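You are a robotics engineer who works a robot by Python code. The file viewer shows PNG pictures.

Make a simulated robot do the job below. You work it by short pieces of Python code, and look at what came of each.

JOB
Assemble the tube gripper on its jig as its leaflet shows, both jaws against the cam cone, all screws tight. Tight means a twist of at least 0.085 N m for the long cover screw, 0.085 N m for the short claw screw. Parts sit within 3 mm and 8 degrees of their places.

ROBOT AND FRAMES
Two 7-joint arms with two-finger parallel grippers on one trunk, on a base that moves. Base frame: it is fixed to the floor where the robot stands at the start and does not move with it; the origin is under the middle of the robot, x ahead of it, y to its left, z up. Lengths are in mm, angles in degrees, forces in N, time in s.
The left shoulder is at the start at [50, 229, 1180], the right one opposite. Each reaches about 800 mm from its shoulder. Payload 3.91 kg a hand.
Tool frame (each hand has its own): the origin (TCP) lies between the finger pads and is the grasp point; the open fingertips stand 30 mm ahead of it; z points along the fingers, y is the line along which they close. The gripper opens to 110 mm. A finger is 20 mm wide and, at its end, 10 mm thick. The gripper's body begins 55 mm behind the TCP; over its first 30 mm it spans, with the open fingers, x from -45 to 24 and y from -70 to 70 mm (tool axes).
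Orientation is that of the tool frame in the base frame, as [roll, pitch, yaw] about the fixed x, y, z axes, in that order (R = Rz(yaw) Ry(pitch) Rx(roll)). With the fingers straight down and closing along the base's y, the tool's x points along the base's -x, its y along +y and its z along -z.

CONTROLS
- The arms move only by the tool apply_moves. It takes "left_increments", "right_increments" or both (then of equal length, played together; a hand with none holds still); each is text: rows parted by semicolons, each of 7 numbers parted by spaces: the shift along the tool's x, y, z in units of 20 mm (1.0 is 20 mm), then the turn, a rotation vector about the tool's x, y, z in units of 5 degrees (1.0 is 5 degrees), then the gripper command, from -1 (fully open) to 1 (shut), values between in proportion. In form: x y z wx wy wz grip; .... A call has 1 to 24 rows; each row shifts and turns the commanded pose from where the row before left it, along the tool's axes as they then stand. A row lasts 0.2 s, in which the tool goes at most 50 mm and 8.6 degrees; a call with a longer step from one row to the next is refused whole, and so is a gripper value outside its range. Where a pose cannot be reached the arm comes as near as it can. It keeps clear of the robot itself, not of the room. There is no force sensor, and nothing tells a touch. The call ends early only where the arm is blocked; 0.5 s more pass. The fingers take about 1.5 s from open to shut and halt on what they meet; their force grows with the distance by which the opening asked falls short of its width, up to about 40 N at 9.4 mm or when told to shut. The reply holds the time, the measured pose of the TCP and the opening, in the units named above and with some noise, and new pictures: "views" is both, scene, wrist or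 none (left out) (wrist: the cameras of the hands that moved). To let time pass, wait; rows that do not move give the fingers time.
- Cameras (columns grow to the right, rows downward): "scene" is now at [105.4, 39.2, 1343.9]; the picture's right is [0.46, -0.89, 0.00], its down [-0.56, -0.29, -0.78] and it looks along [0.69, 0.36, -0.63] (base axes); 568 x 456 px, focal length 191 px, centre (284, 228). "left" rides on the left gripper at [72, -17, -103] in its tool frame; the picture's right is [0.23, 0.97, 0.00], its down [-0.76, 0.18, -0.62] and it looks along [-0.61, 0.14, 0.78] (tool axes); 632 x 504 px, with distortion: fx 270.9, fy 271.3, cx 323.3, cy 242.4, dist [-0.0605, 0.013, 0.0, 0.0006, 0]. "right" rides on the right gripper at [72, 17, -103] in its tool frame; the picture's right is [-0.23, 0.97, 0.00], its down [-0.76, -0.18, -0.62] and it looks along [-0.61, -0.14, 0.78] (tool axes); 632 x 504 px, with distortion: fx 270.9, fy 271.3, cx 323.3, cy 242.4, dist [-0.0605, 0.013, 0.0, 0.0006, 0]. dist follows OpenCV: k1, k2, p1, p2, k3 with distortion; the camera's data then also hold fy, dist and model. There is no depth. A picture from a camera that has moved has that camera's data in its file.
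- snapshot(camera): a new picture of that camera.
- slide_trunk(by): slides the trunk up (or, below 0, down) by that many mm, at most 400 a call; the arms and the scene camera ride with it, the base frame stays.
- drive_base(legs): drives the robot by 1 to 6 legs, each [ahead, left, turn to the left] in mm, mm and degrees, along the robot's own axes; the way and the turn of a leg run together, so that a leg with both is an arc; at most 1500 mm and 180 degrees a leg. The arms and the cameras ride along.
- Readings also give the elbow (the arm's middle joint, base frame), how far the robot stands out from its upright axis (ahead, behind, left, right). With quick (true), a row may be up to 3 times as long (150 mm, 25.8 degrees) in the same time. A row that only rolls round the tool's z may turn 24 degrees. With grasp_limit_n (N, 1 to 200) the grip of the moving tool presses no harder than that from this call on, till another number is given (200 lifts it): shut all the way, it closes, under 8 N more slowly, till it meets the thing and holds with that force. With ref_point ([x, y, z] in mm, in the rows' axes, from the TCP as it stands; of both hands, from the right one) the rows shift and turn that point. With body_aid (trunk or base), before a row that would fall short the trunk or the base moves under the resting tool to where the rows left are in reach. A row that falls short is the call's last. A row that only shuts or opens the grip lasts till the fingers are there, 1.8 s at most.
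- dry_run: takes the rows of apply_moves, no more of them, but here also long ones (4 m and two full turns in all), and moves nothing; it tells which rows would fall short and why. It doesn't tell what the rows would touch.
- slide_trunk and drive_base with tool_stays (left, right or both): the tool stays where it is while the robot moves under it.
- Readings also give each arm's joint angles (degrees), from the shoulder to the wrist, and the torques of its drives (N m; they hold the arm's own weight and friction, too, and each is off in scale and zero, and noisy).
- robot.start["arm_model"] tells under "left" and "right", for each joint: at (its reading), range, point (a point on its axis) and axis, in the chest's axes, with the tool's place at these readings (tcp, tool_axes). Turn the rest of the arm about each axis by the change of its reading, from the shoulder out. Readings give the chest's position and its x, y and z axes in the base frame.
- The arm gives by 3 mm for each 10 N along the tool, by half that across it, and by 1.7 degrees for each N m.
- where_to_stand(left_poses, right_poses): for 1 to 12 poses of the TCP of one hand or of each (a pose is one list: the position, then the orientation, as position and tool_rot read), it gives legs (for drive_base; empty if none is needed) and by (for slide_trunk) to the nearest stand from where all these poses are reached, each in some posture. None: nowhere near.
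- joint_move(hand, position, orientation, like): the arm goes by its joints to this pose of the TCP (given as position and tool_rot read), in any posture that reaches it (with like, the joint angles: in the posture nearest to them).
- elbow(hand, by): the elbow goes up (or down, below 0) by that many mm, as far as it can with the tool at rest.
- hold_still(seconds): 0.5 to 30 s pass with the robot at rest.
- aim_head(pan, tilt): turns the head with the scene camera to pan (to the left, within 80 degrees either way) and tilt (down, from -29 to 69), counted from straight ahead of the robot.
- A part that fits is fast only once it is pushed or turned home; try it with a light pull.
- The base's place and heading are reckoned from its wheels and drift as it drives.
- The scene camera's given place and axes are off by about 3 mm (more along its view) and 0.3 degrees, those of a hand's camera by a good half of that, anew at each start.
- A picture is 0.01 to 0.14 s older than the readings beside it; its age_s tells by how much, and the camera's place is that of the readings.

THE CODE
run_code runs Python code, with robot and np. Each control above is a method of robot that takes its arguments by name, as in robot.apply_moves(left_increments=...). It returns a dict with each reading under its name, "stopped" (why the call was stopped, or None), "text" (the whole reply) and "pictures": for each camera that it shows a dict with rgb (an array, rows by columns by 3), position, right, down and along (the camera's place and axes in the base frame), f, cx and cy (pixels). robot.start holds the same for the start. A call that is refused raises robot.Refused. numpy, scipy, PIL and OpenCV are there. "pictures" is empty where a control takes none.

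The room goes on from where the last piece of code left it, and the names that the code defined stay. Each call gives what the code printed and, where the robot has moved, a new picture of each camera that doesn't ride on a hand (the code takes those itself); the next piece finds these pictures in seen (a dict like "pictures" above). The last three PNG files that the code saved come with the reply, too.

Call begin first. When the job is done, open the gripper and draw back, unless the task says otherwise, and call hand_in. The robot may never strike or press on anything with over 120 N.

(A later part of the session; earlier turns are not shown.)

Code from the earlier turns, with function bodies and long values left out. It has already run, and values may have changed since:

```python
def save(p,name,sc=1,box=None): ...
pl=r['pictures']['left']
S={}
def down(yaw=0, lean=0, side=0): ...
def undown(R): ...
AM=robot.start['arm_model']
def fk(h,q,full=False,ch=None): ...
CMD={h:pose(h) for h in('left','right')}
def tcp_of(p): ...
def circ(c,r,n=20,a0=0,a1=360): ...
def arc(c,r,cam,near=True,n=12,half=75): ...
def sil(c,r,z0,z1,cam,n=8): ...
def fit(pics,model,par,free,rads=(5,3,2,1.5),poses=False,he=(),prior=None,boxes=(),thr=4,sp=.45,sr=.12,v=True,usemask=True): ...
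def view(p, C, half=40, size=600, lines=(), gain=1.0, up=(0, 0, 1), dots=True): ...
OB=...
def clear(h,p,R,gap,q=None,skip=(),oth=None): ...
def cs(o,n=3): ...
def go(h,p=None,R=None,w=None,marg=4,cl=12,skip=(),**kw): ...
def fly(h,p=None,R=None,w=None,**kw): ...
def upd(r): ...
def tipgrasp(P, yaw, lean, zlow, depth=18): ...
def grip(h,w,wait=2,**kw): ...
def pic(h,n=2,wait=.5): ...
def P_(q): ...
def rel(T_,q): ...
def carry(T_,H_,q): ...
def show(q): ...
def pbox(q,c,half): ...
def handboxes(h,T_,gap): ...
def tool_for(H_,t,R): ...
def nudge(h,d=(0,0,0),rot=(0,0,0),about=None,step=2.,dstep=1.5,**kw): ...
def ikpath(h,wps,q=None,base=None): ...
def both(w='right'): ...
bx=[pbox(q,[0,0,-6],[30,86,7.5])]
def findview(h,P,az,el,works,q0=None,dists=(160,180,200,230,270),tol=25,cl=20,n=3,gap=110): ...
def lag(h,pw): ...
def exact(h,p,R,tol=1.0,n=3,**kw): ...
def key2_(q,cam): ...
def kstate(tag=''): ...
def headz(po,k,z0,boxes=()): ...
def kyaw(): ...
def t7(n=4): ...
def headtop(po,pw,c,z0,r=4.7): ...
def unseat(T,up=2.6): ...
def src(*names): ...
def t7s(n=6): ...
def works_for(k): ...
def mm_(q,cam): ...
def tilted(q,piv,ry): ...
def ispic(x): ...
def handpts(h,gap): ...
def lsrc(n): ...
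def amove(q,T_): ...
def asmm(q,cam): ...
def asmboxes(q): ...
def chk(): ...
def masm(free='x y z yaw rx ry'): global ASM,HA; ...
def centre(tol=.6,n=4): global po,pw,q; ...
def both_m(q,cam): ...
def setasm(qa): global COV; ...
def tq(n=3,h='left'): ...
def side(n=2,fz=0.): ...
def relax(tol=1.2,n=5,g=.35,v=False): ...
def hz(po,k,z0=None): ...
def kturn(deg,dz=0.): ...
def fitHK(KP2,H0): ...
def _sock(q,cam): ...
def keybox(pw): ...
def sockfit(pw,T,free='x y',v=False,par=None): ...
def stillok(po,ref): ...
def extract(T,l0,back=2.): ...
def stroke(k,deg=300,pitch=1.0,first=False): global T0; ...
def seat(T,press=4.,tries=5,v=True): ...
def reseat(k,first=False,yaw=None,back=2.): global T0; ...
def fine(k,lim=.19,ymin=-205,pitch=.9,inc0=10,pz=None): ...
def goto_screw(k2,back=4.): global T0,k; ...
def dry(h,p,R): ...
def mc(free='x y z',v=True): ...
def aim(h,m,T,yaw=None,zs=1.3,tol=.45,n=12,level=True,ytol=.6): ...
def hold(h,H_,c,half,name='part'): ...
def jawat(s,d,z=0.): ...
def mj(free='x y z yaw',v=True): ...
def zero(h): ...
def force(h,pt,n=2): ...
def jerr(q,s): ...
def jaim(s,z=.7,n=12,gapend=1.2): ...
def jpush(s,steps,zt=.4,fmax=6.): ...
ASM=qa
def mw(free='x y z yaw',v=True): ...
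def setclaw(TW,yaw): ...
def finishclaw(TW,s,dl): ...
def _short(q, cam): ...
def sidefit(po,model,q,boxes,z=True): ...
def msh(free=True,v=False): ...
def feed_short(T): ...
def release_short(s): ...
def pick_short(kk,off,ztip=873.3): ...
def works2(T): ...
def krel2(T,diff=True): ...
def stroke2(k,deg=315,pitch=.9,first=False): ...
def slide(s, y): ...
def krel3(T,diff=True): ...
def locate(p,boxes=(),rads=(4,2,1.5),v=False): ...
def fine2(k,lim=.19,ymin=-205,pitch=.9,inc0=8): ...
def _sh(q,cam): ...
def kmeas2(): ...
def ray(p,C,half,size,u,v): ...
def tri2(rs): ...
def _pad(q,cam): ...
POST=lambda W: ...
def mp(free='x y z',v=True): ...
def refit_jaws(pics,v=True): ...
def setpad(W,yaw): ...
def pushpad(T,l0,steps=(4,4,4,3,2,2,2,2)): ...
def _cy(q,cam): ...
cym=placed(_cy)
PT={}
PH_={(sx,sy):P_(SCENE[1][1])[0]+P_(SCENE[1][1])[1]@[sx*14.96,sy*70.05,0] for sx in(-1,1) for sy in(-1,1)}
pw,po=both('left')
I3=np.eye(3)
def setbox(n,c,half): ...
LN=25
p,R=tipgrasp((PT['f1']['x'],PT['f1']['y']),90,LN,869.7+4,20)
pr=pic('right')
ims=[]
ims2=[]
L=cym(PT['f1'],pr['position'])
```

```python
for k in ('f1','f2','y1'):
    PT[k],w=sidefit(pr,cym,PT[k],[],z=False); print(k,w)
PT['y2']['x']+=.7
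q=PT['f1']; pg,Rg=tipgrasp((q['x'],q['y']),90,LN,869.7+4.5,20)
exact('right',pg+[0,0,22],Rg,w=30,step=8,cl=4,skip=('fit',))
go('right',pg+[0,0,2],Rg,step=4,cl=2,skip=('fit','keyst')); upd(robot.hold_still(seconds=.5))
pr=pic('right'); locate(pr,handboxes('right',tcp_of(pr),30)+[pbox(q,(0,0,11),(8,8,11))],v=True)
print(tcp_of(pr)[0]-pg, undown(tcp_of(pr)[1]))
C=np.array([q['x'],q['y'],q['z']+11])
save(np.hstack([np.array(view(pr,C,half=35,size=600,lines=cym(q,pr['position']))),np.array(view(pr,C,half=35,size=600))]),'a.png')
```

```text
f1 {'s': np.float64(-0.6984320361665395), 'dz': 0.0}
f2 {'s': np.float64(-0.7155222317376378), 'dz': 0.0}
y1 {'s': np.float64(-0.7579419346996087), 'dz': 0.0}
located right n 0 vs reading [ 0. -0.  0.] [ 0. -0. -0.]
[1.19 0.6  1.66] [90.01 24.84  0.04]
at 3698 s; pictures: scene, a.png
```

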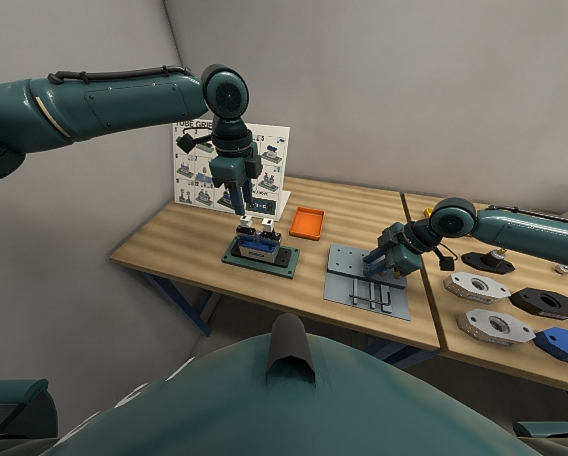

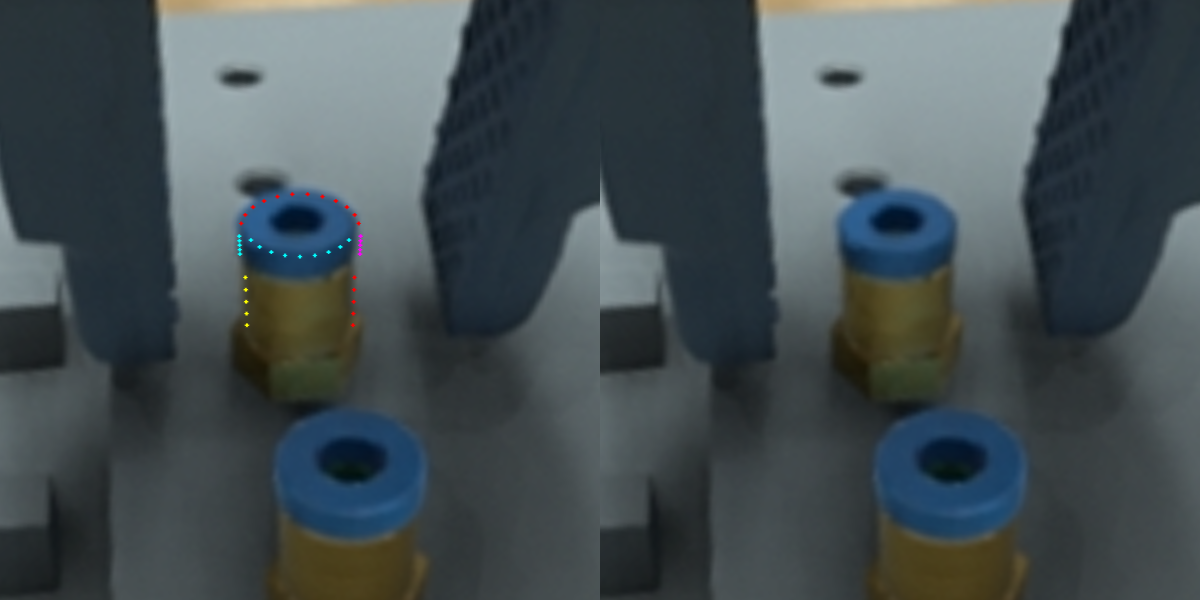

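```python
nudge('right',(-1.2,-.4,-1.4),step=1); upd(robot.hold_still(seconds=.5))
pr=pic('right'); print(tcp_of(pr)[0]-pg)
g=grip('right',0,grasp_limit_n=25); pb=pic('right'); print('gap',g,tcp_of(pb)[0]-pg,undown(tcp_of(pb)[1]))
save(np.hstack([np.array(view(pb,C,half=25,size=600,lines=cym(q,pb['position']))),np.array(view(pb,C,half=25,size=600))]),'a.png')
```

```text
[0.09 1.13 1.66]
gap 12.5 [0.1  1.18 1.76] [90.   24.82  0.  ]
at 3702 s; pictures: scene, a.png
```

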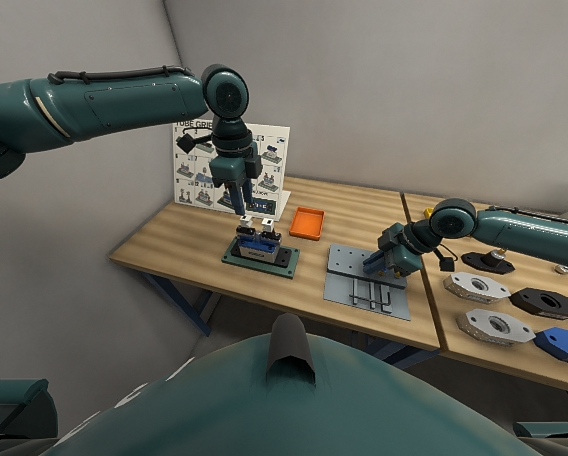

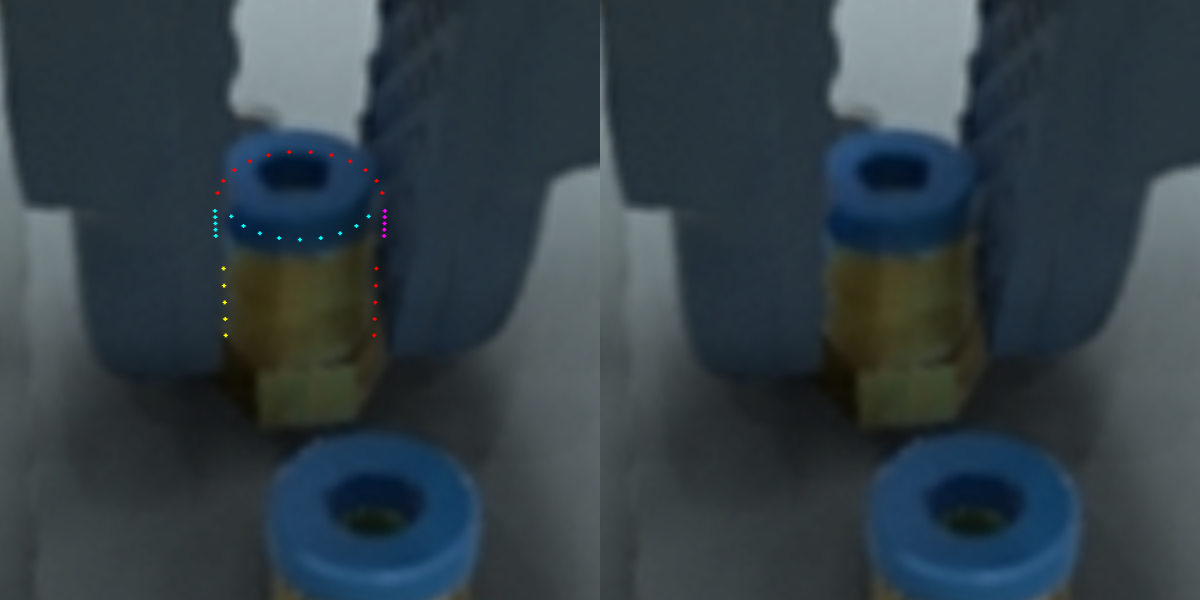

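```python
qf=dict(PT['f1'],rx=0.,ry=0.); HF=rel(tcp_of(pb),qf); print(HF[0])
go('right',CMD['right'][0]+[0,0,14],step=2,cl=2,skip=('fit','keyst','rack'))
go('right',CMD['right'][0]+[0,0,30],step=6,cl=2,skip=('fit','keyst','rack'))
pr=pic('right'); q1=carry(tcp_of(pr),HF,qf); C=P_(q1)[0]+[0,0,7]
print(S['right_finger_gap'])
save(np.hstack([np.array(view(pr,C,half=25,size=600,lines=cym(q1,pr['position']))),np.array(view(pr,C,half=25,size=600))]),'a.png')
W_=[tipgrasp(PH_[k],90,LN,879+6+dz,20)+(20,) for k in((-1,-1),(1,-1)) for dz in (0,25)]
for az in (0,-20): findview('left',(650,68,888),az,15,W_,n=3)
```

```text
[ 9.22  0.1  37.24]
12.5
score 241 [554.  53. 926.] [ 8. 46.] (316, 200) 230 az 12.5 el 15 [  81.   14. -108.  135.   28. -102.  113.] body-other arm 27
score 308 [534.  20. 959.] [20. 36.] (316, 200) 270 az 25 el 25 [  97.    2. -104.  129.   61.  -99.  133.] body-other arm 30
Counter({'other': 424, 'q4': 64, 'q6': 18, 'fing-stack': 13, 'body-other arm': 2, 'q7': 1, 'fing-other arm': 1})
score 220 [531. 106. 966.] [-80.  64.] (500, 130) 230 az -45 el 15 [ 64.  62. -83. 125. 124. -36. -63.] fing-stack 21
score 265 [574. 211. 987.] [ 4. 29.] (130, 110) 270 az -32.5 el 35 [ 101.   53. -104.  136.   63.  -74.   76.] fing-stack 29
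score 269 [510. 119. 994.] [-83.  52.] (500, 130) 270 az -45 el 25 [ 77.  64. -86. 131. 115. -46. -46.] fing-other arm 21
at 3705 s; pictures: scene, a.png
```

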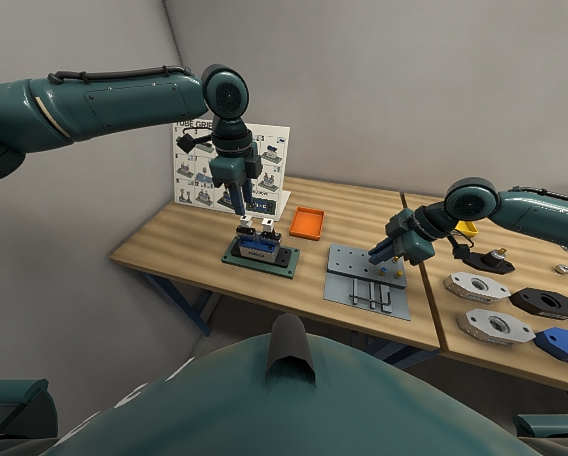

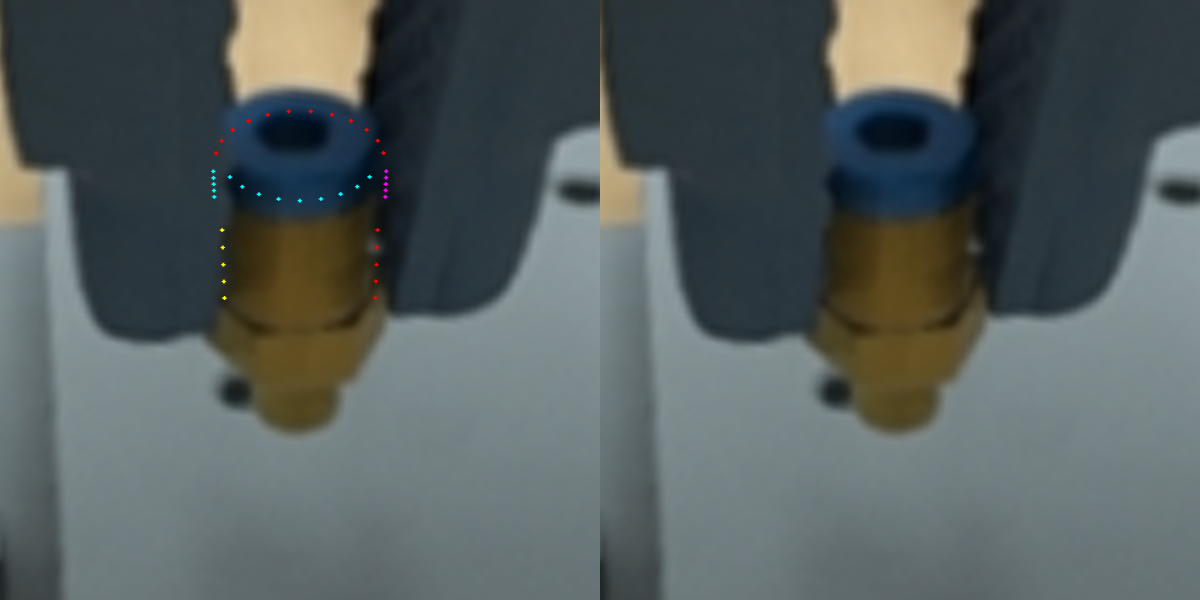

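```python
hold('right',HF,(0,0,7),(7,7,15),'fitting')
fly('left',(600,170,1075),down(-60,10),w=110)
fly('left',(570,130,1050),down(-15,30))
print(S['left_joint angles'])
fly('left',(555,75,985),down(8,44))
print(S['left_joint angles'])
fly('left',(552,55,932),down(8,46),step=15)
print(S['left_joint angles'])
pl=pic('left'); locate(pl,v=True); save(pl,'a.png',1.5)
```

```text
[108.3, 43.1, -97.2, 136.2, 75.3, -71.1, 67.3]
Traceback (most recent call last):
  File "code322", line 5, in <module>
    fly('left',(555,75,985),down(8,44))
    ~~~^^^^^^^^^^^^^^^^^^^^^^^^^^^^^^^^
  File "code51", line 59, in fly
    go(h,p,R,w,**kw); e,a=perr(h)
    ~~^^^^^^^^^^^^^^
  File "code51", line 50, in go
    if (m<np.minimum(marg,m0-1)).any(): raise Exception('near joint limit: %s'%np.round(jp[int(m.min(1).argmin())][0]))
                                        ^^^^^^^^^^^^^^^^^^^^^^^^^^^^^^^^^^^^^^^^^^^^^^^^^^^^^^^^^^^^^^^^^^^^^^^^^^^^^^^
Exception: near joint limit: [ 103.   30. -103.  141.   54.  -82.  100.]
at 3711 s; pictures: scene
```

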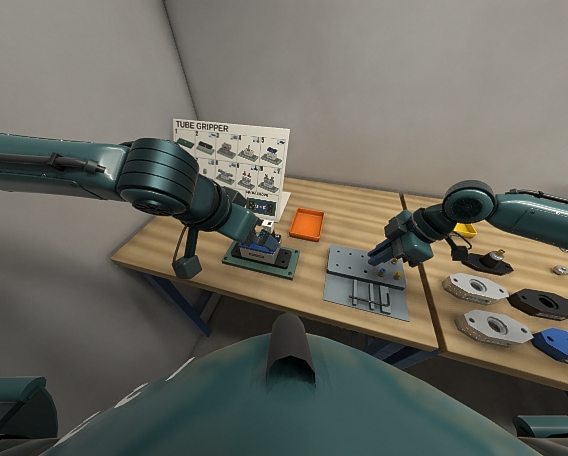

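```python
def tryroute(h,wps):
    qs=ikpath(h,[(np.array(p,float),R) for p,R in wps]); return qs
for wp in ([((562,70,1000),down(-5,30)),((552,55,932),down(8,46))],):
    for p,R in wp:
        try:
            fly('left',p,R,step=15); print(p,S['left_joint angles'])
        except Exception as e: print(e); break
pl=pic('left'); locate(pl,v=True); save(pl,'a.png',1.5)
```

```text
(562, 70, 1000) [102.5, 24.4, -101.5, 134.3, 63.0, -78.6, 94.3]
(552, 55, 932) [93.3, 9.1, -115.3, 135.8, 35.6, -97.1, 125.6]
located left n 333 vs reading [ 0.33 -1.06 -0.4 ] [-0.1   0.05 -0.14]
at 3715 s; pictures: scene, a.png
```

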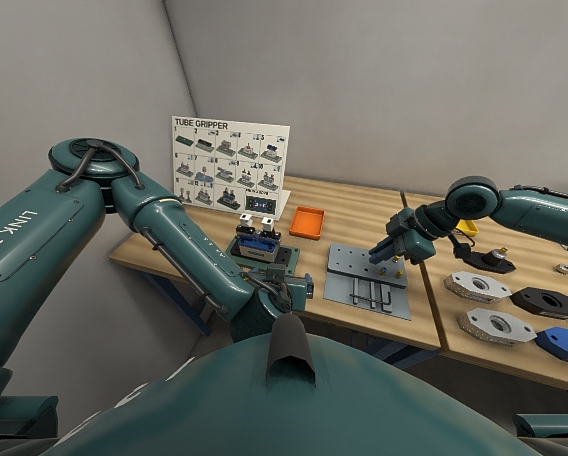

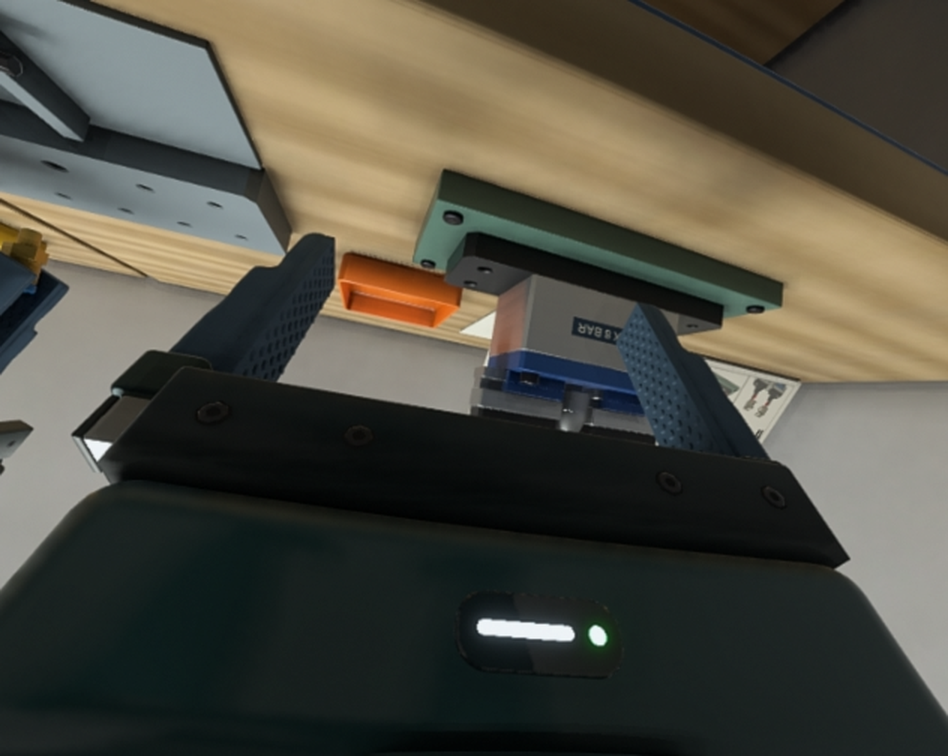

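```python
Th=np.array([*PH_[(1,-1)][:2],879.]); print(Th)
pt,Rt=tool_for(HF,Th+[0,-6,24],np.eye(3)); print(pt,undown(Rt))
fly('right',(668,-60,965),Rt,step=20); fly('right',pt+[0,-10,15],Rt,step=15); fly('right',pt,Rt,step=6,cl=8)
pw,po=both('right'); q1=carry(tcp_of(pw),HF,qf); bx=[pbox(q1,(0,0,7),(8,8,16))]
locate(pw,bx+handboxes('right',tcp_of(pw),12.5),v=True); locate(po,bx+handboxes('right',tcp_of(pw),12.5),v=True)
q1=carry(tcp_of(pw),HF,qf); print(show(q1))
def circ(c,r,n=24): a=np.linspace(0,2*np.pi,n,endpoint=False); return np.array([c[0]+r*np.cos(a),c[1]+r*np.sin(a),np.full(n,c[2])]).T
def holes(sy): return [circ((*PH_[(sx,sy)][:2],879),4.15,12) for sx in(-1,1)]
def shw(ps,q,sy,half=28,dz=-5,name='a.png',gain=1.6):
    C=P_(q)[0]+[0,0,dz]
    save(np.vstack([np.hstack([np.array(view(p,C,half=half,size=500,gain=gain,lines=(cym(dict(q,stem=1.),p['position'])+holes(sy) if l else ()))) for p in ps]) for l in(1,0)]),name)
shw([pw,po],q1,-1)
```

```text
[664.7  67.8 879. ]
[664.81  54.53 940.67] [90.   24.82  0.  ]
Traceback (most recent call last):
  File "code324", line 3, in <module>
    fly('right',(668,-60,965),Rt,step=20); fly('right',pt+[0,-10,15],Rt,step=15); fly('right',pt,Rt,step=6,cl=8)
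                                           ~~~^^^^^^^^^^^^^^^^^^^^^^^^^^^^^^^^^^
  File "code51", line 59, in fly
    go(h,p,R,w,**kw); e,a=perr(h)
    ~~^^^^^^^^^^^^^^
  File "code51", line 54, in go
    if c: raise Exception('too close at %.2f of the way: %s'%(s,cs(c)))
          ^^^^^^^^^^^^^^^^^^^^^^^^^^^^^^^^^^^^^^^^^^^^^^^^^^^^^^^^^^^^^
Exception: too close at 1.00 of the way: fing-jawR 12
at 3716 s; pictures: scene
```

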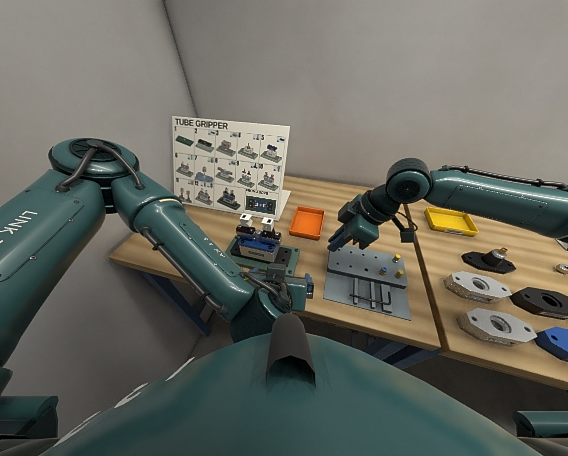

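```python
pt,Rt=tool_for(HF,Th+[0,-3,19],np.eye(3))
fly('right',pt+[0,-35,8],Rt,step=15); fly('right',pt,Rt,step=6,cl=6)
pw,po=both('right'); q1=carry(tcp_of(pw),HF,qf); bx=[pbox(q1,(0,0,7),(8,8,16))]
locate(pw,bx+handboxes('right',tcp_of(pw),12.5),v=True); locate(po,bx+handboxes('right',tcp_of(pw),12.5),v=True)
q1=carry(tcp_of(pw),HF,qf); print(show(q1))
def circ(c,r,n=24): a=np.linspace(0,2*np.pi,n,endpoint=False); return np.array([c[0]+r*np.cos(a),c[1]+r*np.sin(a),np.full(n,c[2])]).T
def holes(sy): return [circ((*PH_[(sx,sy)][:2],879),4.15,12) for sx in(-1,1)]
def shw(ps,q,sy,half=28,dz=-3,name='a.png',gain=1.6):
    C=P_(q)[0]+[0,0,dz]
    save(np.vstack([np.hstack([np.array(view(p,C,half=half,size=500,gain=gain,lines=(cym(dict(q,stem=1.),p['position'])+holes(sy) if l else ()))) for p in ps]) for l in(1,0)]),name)
shw([pw,po],q1,-1)
```

```text
Traceback (most recent call last):
  File "code325", line 2, in <module>
    fly('right',pt+[0,-35,8],Rt,step=15); fly('right',pt,Rt,step=6,cl=6)
                                          ~~~^^^^^^^^^^^^^^^^^^^^^^^^^^^
  File "code51", line 59, in fly
    go(h,p,R,w,**kw); e,a=perr(h)
    ~~^^^^^^^^^^^^^^
  File "code51", line 54, in go
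    if c: raise Exception('too close at %.2f of the way: %s'%(s,cs(c)))
          ^^^^^^^^^^^^^^^^^^^^^^^^^^^^^^^^^^^^^^^^^^^^^^^^^^^^^^^^^^^^^
Exception: too close at 1.00 of the way: fing-jawR 5
at 3718 s; pictures: scene
```

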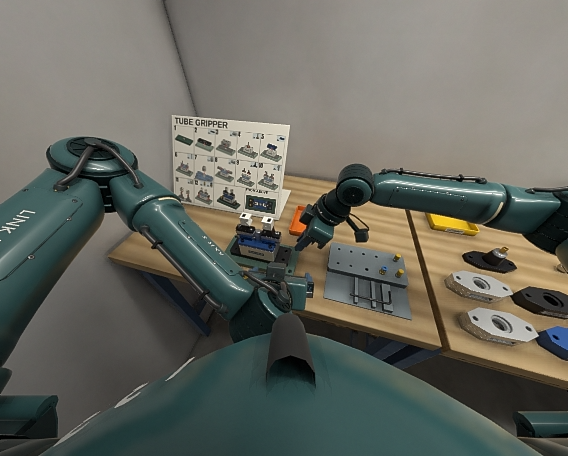

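```python
pt,Rt=tool_for(HF,Th+[0,-10,17],np.eye(3))
fly('right',pt,Rt,step=6,cl=6)
pw,po=both('right'); q1=carry(tcp_of(pw),HF,qf); bx=[pbox(q1,(0,0,7),(8,8,16))]
locate(pw,bx+handboxes('right',tcp_of(pw),12.5),v=True); locate(po,bx+handboxes('right',tcp_of(pw),12.5),v=True)
q1=carry(tcp_of(pw),HF,qf); print(show(q1))
def circ(c,r,n=24): a=np.linspace(0,2*np.pi,n,endpoint=False); return np.array([c[0]+r*np.cos(a),c[1]+r*np.sin(a),np.full(n,c[2])]).T
def holes(sy): return [circ((*PH_[(sx,sy)][:2],879),4.15,12) for sx in(-1,1)]
def shw(ps,q,sy,half=28,dz=-3,name='a.png',gain=1.6):
    C=P_(q)[0]+[0,0,dz]
    save(np.vstack([np.hstack([np.array(view(p,C,half=half,size=500,gain=gain,lines=(cym(dict(q,stem=1.),p['position'])+holes(sy) if l else ()))) for p in ps]) for l in(1,0)]),name)
shw([pw,po],q1,-1)
```

```text
located right n 129 vs reading [ 1.75 -0.63 -0.83] [-0.05 -0.16  0.06]
located left n 333 vs reading [ 0.28 -1.06 -0.4 ] [-0.07  0.1  -0.16]
x 666.54 y 54.67 z 896.28 yaw 0.07 rx -0.05 ry -0.20
Traceback (most recent call last):
  File "code326", line 11, in <module>
    shw([pw,po],q1,-1)
    ~~~^^^^^^^^^^^^^^^
  File "code326", line 10, in shw
    save(np.vstack([np.hstack([np.array(view(p,C,half=half,size=500,gain=gain,lines=(cym(dict(q,stem=1.),p['position'])+holes(sy) if l else ()))) for p in ps]) for l in(1,0)]),name)
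                                                                                     ~~~^^^^^^^^^^^^^^^^^^^^^^^^^^^^^^^
  File "code312", line 5, in _cy
    out=[arc(np.array([0,0,H-.3]),q['rt']-.2,cam,cam[2]<H,12,85)]+sil(o,q['rt'],H-q['ht'],H-1.2,cam,5)+sil(o,q['rb'],q['b0'],q['b1'],cam,5)
         ~~~^^^^^^^^^^^^^^^^^^^^^^^^^^^^^^^^^^^^^^^^^^^^^^^^^^^^
TypeError: circ() takes from 2 to 3 positional arguments but 5 were given
at 3720 s; pictures: scene
```

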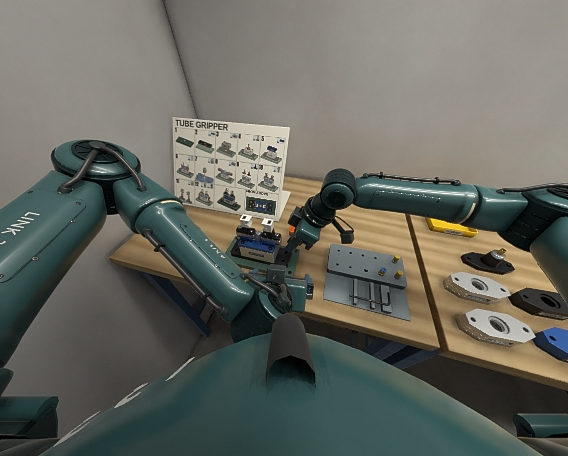

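```python
import linecache,re,gc,types
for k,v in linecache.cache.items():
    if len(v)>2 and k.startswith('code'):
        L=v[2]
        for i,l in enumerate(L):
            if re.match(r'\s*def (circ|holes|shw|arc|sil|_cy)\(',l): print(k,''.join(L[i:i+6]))
import dis
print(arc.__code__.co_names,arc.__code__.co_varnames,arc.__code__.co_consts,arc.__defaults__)
dis.dis(arc)
users=[n for n,f in list(globals().items()) if isinstance(f,types.FunctionType) and any(x in f.__code__.co_names for x in('circ','holes','shw'))]
print(users)
```

```text
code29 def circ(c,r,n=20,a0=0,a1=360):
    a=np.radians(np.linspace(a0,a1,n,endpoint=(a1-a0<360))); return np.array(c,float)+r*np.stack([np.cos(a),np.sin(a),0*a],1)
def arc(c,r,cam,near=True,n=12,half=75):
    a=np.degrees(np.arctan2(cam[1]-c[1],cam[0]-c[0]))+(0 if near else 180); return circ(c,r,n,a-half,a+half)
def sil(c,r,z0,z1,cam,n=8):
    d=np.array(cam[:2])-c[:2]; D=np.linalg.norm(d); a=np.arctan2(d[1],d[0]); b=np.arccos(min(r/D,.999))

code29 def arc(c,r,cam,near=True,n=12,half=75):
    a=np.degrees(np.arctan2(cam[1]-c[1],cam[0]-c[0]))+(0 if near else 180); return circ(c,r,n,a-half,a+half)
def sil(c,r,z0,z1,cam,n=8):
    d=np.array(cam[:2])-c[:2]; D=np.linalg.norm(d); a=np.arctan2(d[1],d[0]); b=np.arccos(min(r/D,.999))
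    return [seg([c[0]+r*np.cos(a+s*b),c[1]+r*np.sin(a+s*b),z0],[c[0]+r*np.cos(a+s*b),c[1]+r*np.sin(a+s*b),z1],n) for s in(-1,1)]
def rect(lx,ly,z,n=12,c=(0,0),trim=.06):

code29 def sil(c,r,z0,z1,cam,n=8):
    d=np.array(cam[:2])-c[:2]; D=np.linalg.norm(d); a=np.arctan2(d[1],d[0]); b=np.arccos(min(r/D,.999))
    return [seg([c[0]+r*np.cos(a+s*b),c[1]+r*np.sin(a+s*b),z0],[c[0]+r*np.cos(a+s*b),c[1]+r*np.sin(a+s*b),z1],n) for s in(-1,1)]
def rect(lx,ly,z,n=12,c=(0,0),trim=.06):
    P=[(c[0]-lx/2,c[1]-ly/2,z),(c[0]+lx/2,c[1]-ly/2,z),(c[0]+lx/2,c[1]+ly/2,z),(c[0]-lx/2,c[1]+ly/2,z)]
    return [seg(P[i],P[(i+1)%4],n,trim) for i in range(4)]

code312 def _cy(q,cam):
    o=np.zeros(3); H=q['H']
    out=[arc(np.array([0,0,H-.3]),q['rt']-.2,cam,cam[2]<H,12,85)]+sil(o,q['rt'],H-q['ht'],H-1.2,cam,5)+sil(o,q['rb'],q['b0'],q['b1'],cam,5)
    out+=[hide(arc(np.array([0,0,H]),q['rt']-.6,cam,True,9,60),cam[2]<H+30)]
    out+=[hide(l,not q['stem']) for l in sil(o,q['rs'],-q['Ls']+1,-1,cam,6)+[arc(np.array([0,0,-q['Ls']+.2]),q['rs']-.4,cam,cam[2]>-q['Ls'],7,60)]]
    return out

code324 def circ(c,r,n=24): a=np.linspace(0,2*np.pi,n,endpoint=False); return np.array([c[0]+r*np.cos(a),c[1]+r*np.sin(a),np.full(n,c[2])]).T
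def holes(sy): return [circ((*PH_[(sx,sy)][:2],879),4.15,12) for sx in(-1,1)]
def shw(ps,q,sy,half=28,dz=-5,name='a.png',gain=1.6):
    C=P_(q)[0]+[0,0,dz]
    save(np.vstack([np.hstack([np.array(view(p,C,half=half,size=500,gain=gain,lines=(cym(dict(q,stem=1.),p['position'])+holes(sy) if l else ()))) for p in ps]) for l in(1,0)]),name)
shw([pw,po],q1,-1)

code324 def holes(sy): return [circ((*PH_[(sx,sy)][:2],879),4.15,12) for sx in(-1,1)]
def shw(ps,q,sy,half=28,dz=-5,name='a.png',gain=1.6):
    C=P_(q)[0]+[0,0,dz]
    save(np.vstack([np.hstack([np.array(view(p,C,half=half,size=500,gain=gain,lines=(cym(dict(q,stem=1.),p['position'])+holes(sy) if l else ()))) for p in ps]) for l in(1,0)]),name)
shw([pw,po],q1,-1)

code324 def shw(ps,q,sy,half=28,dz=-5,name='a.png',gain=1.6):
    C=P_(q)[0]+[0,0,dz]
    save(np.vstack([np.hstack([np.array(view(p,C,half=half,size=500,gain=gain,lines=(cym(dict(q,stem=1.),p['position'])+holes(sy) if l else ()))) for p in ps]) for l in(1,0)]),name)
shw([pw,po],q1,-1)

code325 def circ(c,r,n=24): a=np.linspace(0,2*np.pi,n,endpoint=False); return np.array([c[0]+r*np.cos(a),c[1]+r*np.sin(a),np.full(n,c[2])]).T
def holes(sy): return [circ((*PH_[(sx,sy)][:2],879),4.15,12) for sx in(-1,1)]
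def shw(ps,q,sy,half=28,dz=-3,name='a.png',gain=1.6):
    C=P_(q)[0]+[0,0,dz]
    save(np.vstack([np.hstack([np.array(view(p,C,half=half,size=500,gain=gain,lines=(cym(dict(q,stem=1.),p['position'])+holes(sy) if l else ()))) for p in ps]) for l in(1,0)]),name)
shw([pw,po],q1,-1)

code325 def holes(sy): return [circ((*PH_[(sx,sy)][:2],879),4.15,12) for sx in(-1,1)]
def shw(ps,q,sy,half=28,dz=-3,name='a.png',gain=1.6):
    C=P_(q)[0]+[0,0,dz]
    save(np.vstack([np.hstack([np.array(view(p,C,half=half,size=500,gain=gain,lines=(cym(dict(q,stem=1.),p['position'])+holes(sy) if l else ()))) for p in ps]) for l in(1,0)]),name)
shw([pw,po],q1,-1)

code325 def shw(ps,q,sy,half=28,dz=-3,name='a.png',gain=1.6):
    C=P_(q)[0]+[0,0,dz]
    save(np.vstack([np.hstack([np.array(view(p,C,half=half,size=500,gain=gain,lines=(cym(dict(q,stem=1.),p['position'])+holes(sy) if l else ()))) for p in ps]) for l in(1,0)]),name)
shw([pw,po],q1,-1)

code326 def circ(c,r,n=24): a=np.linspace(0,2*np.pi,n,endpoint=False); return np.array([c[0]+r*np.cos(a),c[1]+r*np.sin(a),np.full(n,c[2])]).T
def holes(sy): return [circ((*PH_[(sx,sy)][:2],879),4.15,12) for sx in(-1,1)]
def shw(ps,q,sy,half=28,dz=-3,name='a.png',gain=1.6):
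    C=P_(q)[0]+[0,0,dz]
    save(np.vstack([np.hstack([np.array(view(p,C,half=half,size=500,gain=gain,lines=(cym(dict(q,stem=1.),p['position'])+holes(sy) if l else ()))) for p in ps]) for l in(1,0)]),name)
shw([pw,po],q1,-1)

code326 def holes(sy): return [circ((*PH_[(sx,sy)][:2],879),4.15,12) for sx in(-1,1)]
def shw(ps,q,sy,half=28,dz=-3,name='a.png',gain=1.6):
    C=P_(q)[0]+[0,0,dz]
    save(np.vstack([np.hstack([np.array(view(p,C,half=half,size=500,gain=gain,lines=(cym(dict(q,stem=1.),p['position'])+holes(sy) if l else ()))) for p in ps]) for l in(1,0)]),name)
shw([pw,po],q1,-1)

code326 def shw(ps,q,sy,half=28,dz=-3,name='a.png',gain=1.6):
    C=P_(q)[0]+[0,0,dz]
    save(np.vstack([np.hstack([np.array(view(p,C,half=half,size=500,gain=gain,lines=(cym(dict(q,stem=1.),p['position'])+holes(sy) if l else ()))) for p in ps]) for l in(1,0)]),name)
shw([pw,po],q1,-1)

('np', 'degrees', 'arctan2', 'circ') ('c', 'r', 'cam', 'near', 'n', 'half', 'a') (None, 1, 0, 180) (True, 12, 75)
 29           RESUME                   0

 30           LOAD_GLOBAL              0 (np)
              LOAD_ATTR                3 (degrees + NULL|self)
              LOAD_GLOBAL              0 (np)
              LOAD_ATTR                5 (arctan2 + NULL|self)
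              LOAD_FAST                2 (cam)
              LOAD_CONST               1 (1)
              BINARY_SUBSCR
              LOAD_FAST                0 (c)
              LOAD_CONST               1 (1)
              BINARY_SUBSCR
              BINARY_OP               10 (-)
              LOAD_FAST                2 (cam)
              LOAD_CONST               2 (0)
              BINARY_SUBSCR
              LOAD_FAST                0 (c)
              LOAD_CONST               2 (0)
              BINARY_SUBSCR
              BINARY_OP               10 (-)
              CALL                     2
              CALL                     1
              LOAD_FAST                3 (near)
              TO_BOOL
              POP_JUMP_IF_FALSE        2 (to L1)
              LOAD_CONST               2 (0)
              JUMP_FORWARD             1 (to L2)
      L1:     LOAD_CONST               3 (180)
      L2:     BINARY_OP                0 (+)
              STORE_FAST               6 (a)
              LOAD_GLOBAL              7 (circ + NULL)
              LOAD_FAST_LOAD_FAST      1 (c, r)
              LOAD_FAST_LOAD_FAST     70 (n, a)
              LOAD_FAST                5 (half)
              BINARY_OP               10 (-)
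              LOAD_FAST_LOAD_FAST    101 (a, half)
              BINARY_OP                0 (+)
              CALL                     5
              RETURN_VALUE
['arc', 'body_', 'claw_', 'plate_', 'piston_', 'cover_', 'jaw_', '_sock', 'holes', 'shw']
at 3720 s; pictures: none, as the robot has not moved
```

```python
def circ(c,r,n=20,a0=0,a1=360):
    a=np.radians(np.linspace(a0,a1,n,endpoint=(a1-a0<360))); return np.array(c,float)+r*np.stack([np.cos(a),np.sin(a),0*a],1)
shw([pw,po],q1,-1)
print(po['position'],pw['position'])
```

```text
[429.78  19.1  952.08] [649.65 -62.38 999.05]
at 3720 s; pictures: a.png
```

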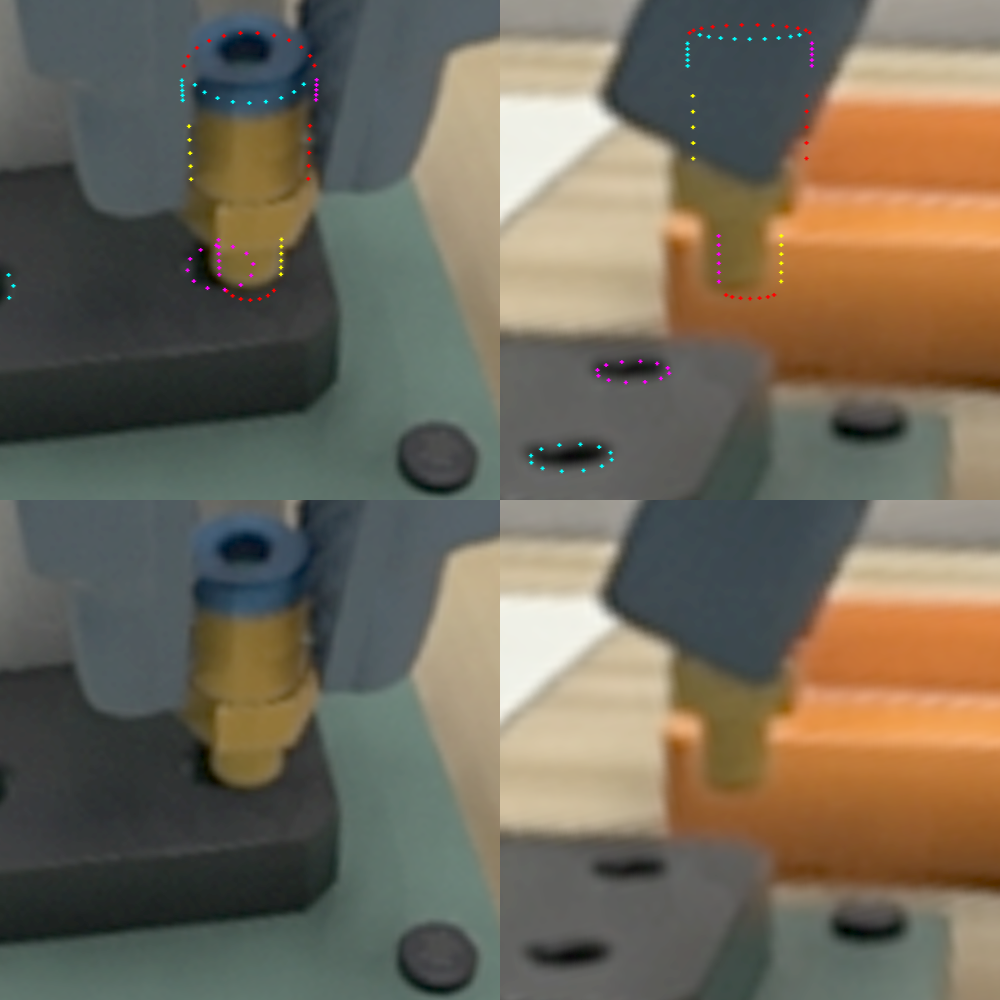

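```python
def _st(q,cam):
    o=np.zeros(3); H=q['H']
    out=sil(o,q['rs'],-q['Ls']+1.2,-1.2,cam,7)+[arc(np.array([0,0,-q['Ls']+.2]),q['rs']-.4,cam,cam[2]>-q['Ls'],7,55)]
    return out
def stemm(q,cam):
    t,R=P_(q); return [l@R.T+t for l in _st(q,R.T@(np.array(cam)-t))]
def ringm(q,cam):
    t,R=P_(q); c=R.T@(np.array(cam)-t); H=q['H']
    return [l@R.T+t for l in [arc(np.array([0,0,H-.3]),q['rt']-.2,c,False,10,55)]]
q2=dict(q1,y=q1['y']+1.6,z=q1['z']+.8,x=q1['x']-.2,rs=3.7)
q2=fit([pw,po],stemm,q2,'x y z rs',rads=(2,1.2),thr=2,v=True); print(show(q2),q2['rs'])
def holem(q,cam): return [circ((q['x'],q['y'],879),q['r'],16)]
for k in((1,-1),(-1,-1)):
    w=fit([po],holem,dict(x=PH_[k][0],y=PH_[k][1],r=4.0),'x y',rads=(2,1.2),thr=2,v=False,prior=dict(x=.5,y=1)); print(k,PH_[k],w)
A2=fit([pw,po],both_m,ASM,'x y yaw',rads=(2,1.2),thr=3,v=True,boxes=handboxes('right',tcp_of(pw),12.5)+[pbox(q2,(0,0,7),(8,8,16))]); print(show(A2))
shw([pw,po],q2,-1)
```

```text
x=666.66(0.21) y=56.35(0.17) z=896.99(0.20) rs=3.70(0.14) | n [14, 21] med px [0.24 0.14]
x 666.66 y 56.35 z 896.99 yaw 0.07 rx -0.05 ry -0.20 3.697080928698017
(1, -1) [664.7   67.8  878.96] {'x': np.float64(665.0484807880517), 'y': np.float64(68.20262646035404), 'r': 4.0}
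(-1, -1) [634.78  68.07 878.96] {'x': np.float64(635.1073258877467), 'y': np.float64(68.3123871334861), 'r': 4.0}
x=650.83(0.20) y=138.58(0.09) yaw=-0.25(0.19) | n [137, 345] med px [0.33 0.4 ]
x 650.83 y 138.58 z 866.27 yaw -0.25 rx 0.00 ry 0.00
at 3720 s; pictures: a.png
```

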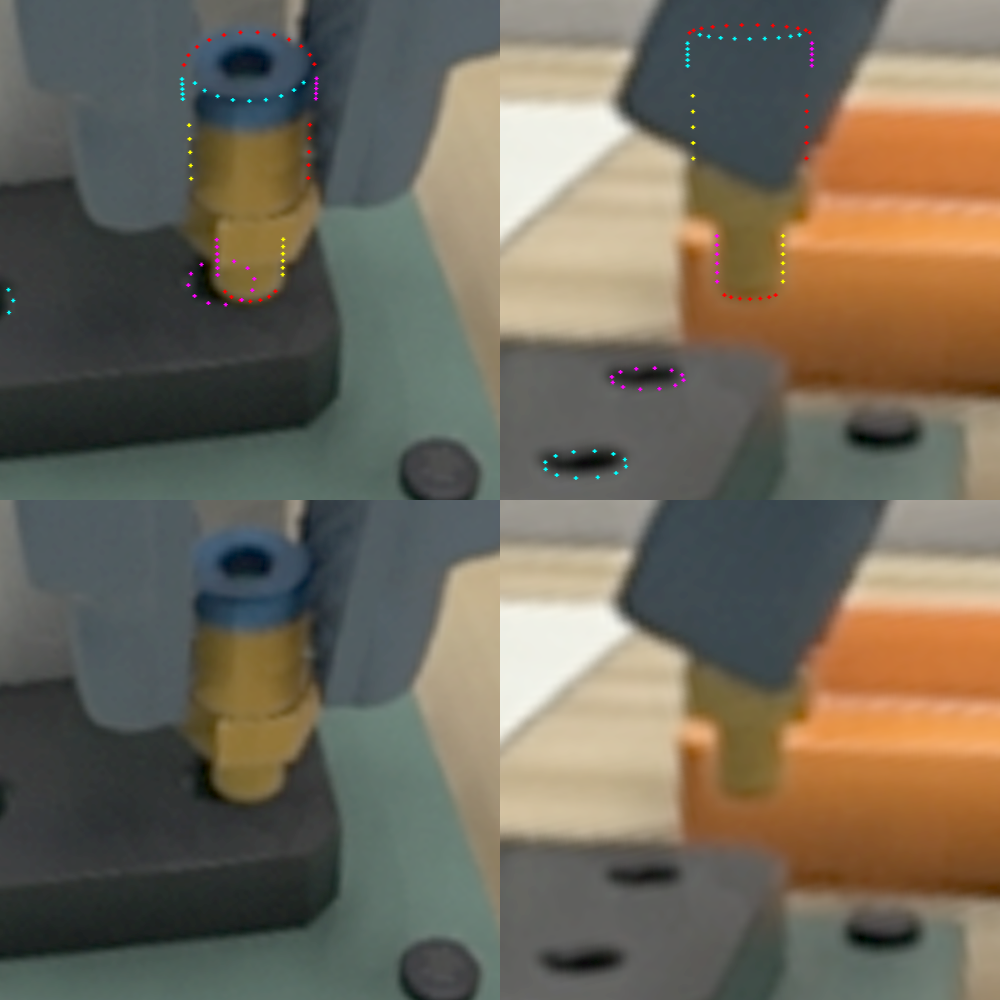

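```python
q2['x']-=.4; q2['rs']=3.8; qf=dict(q2); HF=rel(tcp_of(pw),q2); print(HF[0])
def mk(h,gap):
    def m():
        pw,po=both(h); q=carry(tcp_of(pw),HF,qf); bx=[pbox(q,(0,0,7),(8,8,16))]; hb=handboxes(h,tcp_of(pw),gap)
        locate(pw,bx+hb); locate(po,bx+hb); q=carry(tcp_of(pw),HF,qf)
        q2,w=sidefit(po,stemm,q,[],z=False); LOG.append(round(float(w['s']),2))
        return q2,pw,po
    return m
LOG=[]; mF=mk('right',12.5)
TH={k:np.array([v[0]+.4,v[1]+.4,879.]) for k,v in PH_.items()}
nudge('right',(-1.0,8,-4),step=2.5)
q,pw,po=aim('right',mF,TH[(1,-1)]+[0,0,8],zs=1.5,tol=.35,level=False); print(LOG, 'lag',lag('right',pw))
shw([pw,po],q,-1,half=20)
```

```text
[ 7.39  0.38 37.3 ]
aim [-0.6 -2.1  4.2] [-0.5 -2.3  4.2] [ 0.6 -2.1  3.7] [ 0.9 -0.1  3.6] [0.6 1.  0.8] [-0.2  0.3  1.9] [-1.1 -0.4  2.2] [0.8 0.  1.3] [0.8 0.2 1.4] [-0.3 -0.3  0.7] [0.3 0.3 1.6] [-0.5 -0.2  0.2]
[0.12, 0.01, -0.48, -0.24, -0.56, 0.02, -0.01, 0.22, 0.33, -0.27, 0.16, -0.69] lag -0.6161501238494793
at 3733 s; pictures: scene, a.png
```

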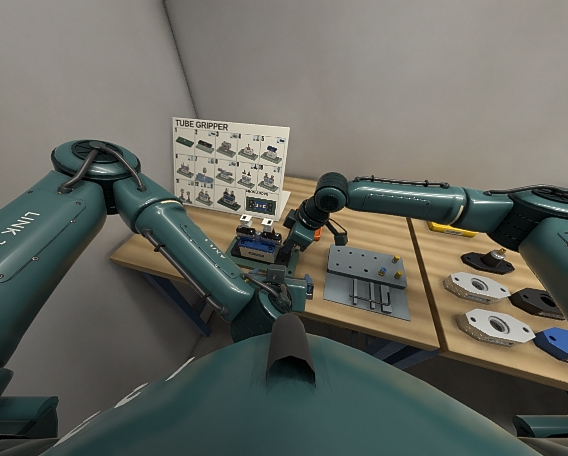

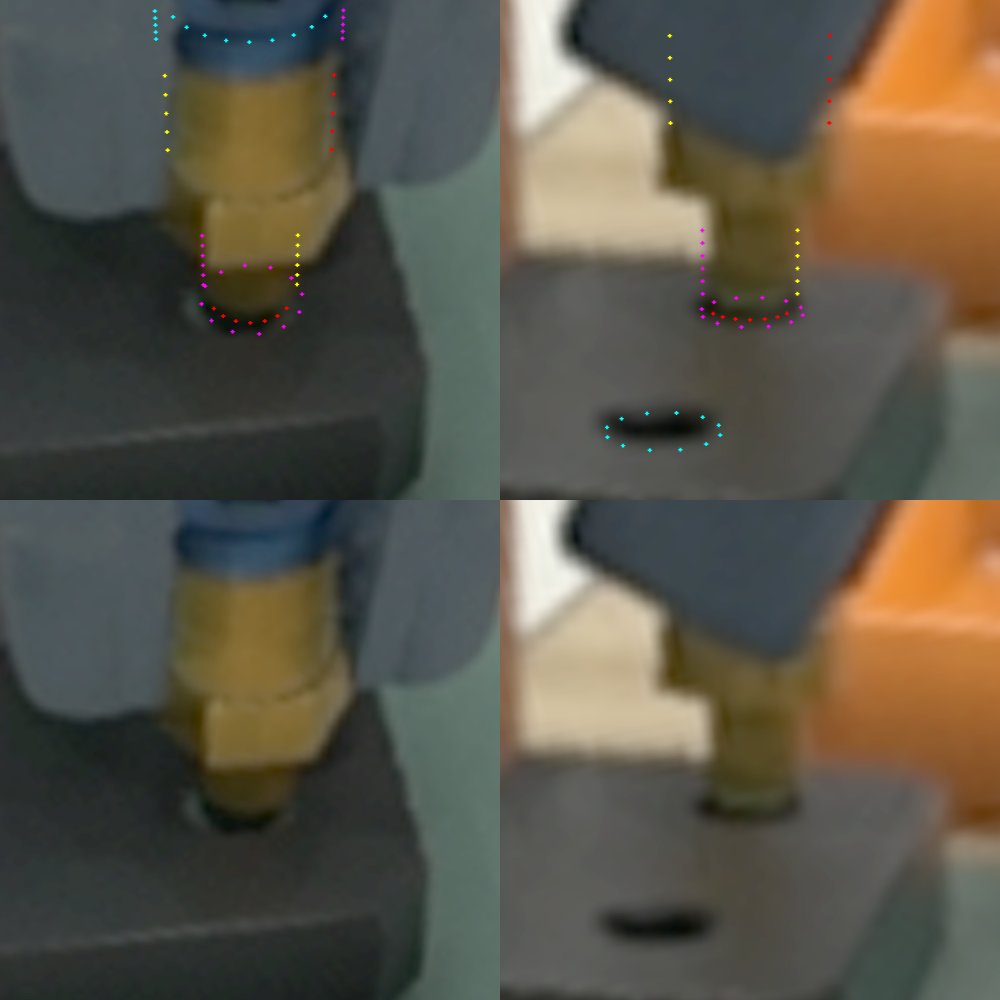

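```python
nudge('right',(-.6,.4,0),step=1); q,pw,po=mF(); print((P_(q)[0]-TH[(1,-1)]).round(1),'lag %.1f'%lag('right',pw)); l0=lag('right',pw)
for i in range(4):
    nudge('right',(0,0,-1),step=1); q,pw,po=mF(); print((P_(q)[0]-TH[(1,-1)]).round(1),'lag %.1f'%lag('right',pw))
    if lag('right',pw)>2.2: break
shw([pw,po],q,-1,half=20,dz=0)
```

```text
[-1.  -0.2  9.6] lag 0.8
[-1.5 -0.1  7.9] lag 0.1
[-0.3  0.2  7. ] lag 0.2
[-1.   0.4  6.8] lag 1.0
[-1.1  0.7  4.6] lag -0.2
at 3739 s; pictures: scene, a.png
```

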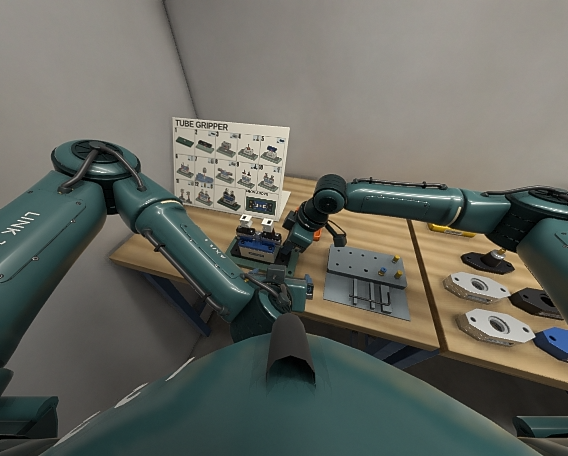

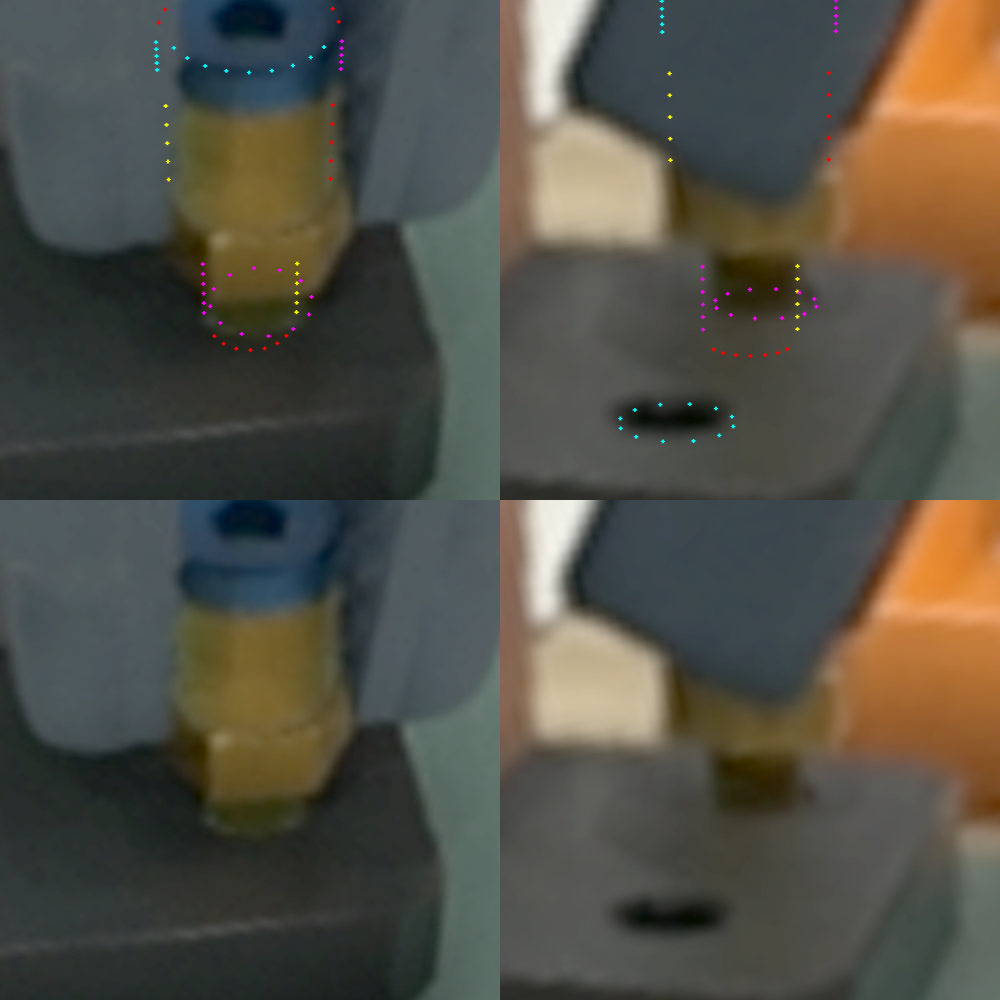

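```python
for i in range(10):
    nudge('right',(0,0,-1),step=1); q,pw,po=mF(); print((P_(q)[0]-TH[(1,-1)]).round(1),'lag %.1f'%lag('right',pw),S['right_finger_gap'])
    if lag('right',pw)>2.8: break
shw([pw,po],q,-1,half=20,dz=5)
```

```text
[-0.9  0.2  4.9] lag 1.1 12.5
[-1.   0.2  3.4] lag 0.6 12.5
[-0.8  0.1  2.9] lag 1.1 12.5
[-1.1  0.9  0.4] lag -0.4 12.5
[-0.9  0.7  0.7] lag 0.8 12.5
[-1.1  0.8 -0.8] lag 0.4 12.5
[-0.9  0.4 -0.8] lag 1.4 12.5
[-0.8  0.1 -0.8] lag 2.4 12.5
[-1.   0.7 -1.1] lag 3.1 12.5
at 3747 s; pictures: scene, a.png
```

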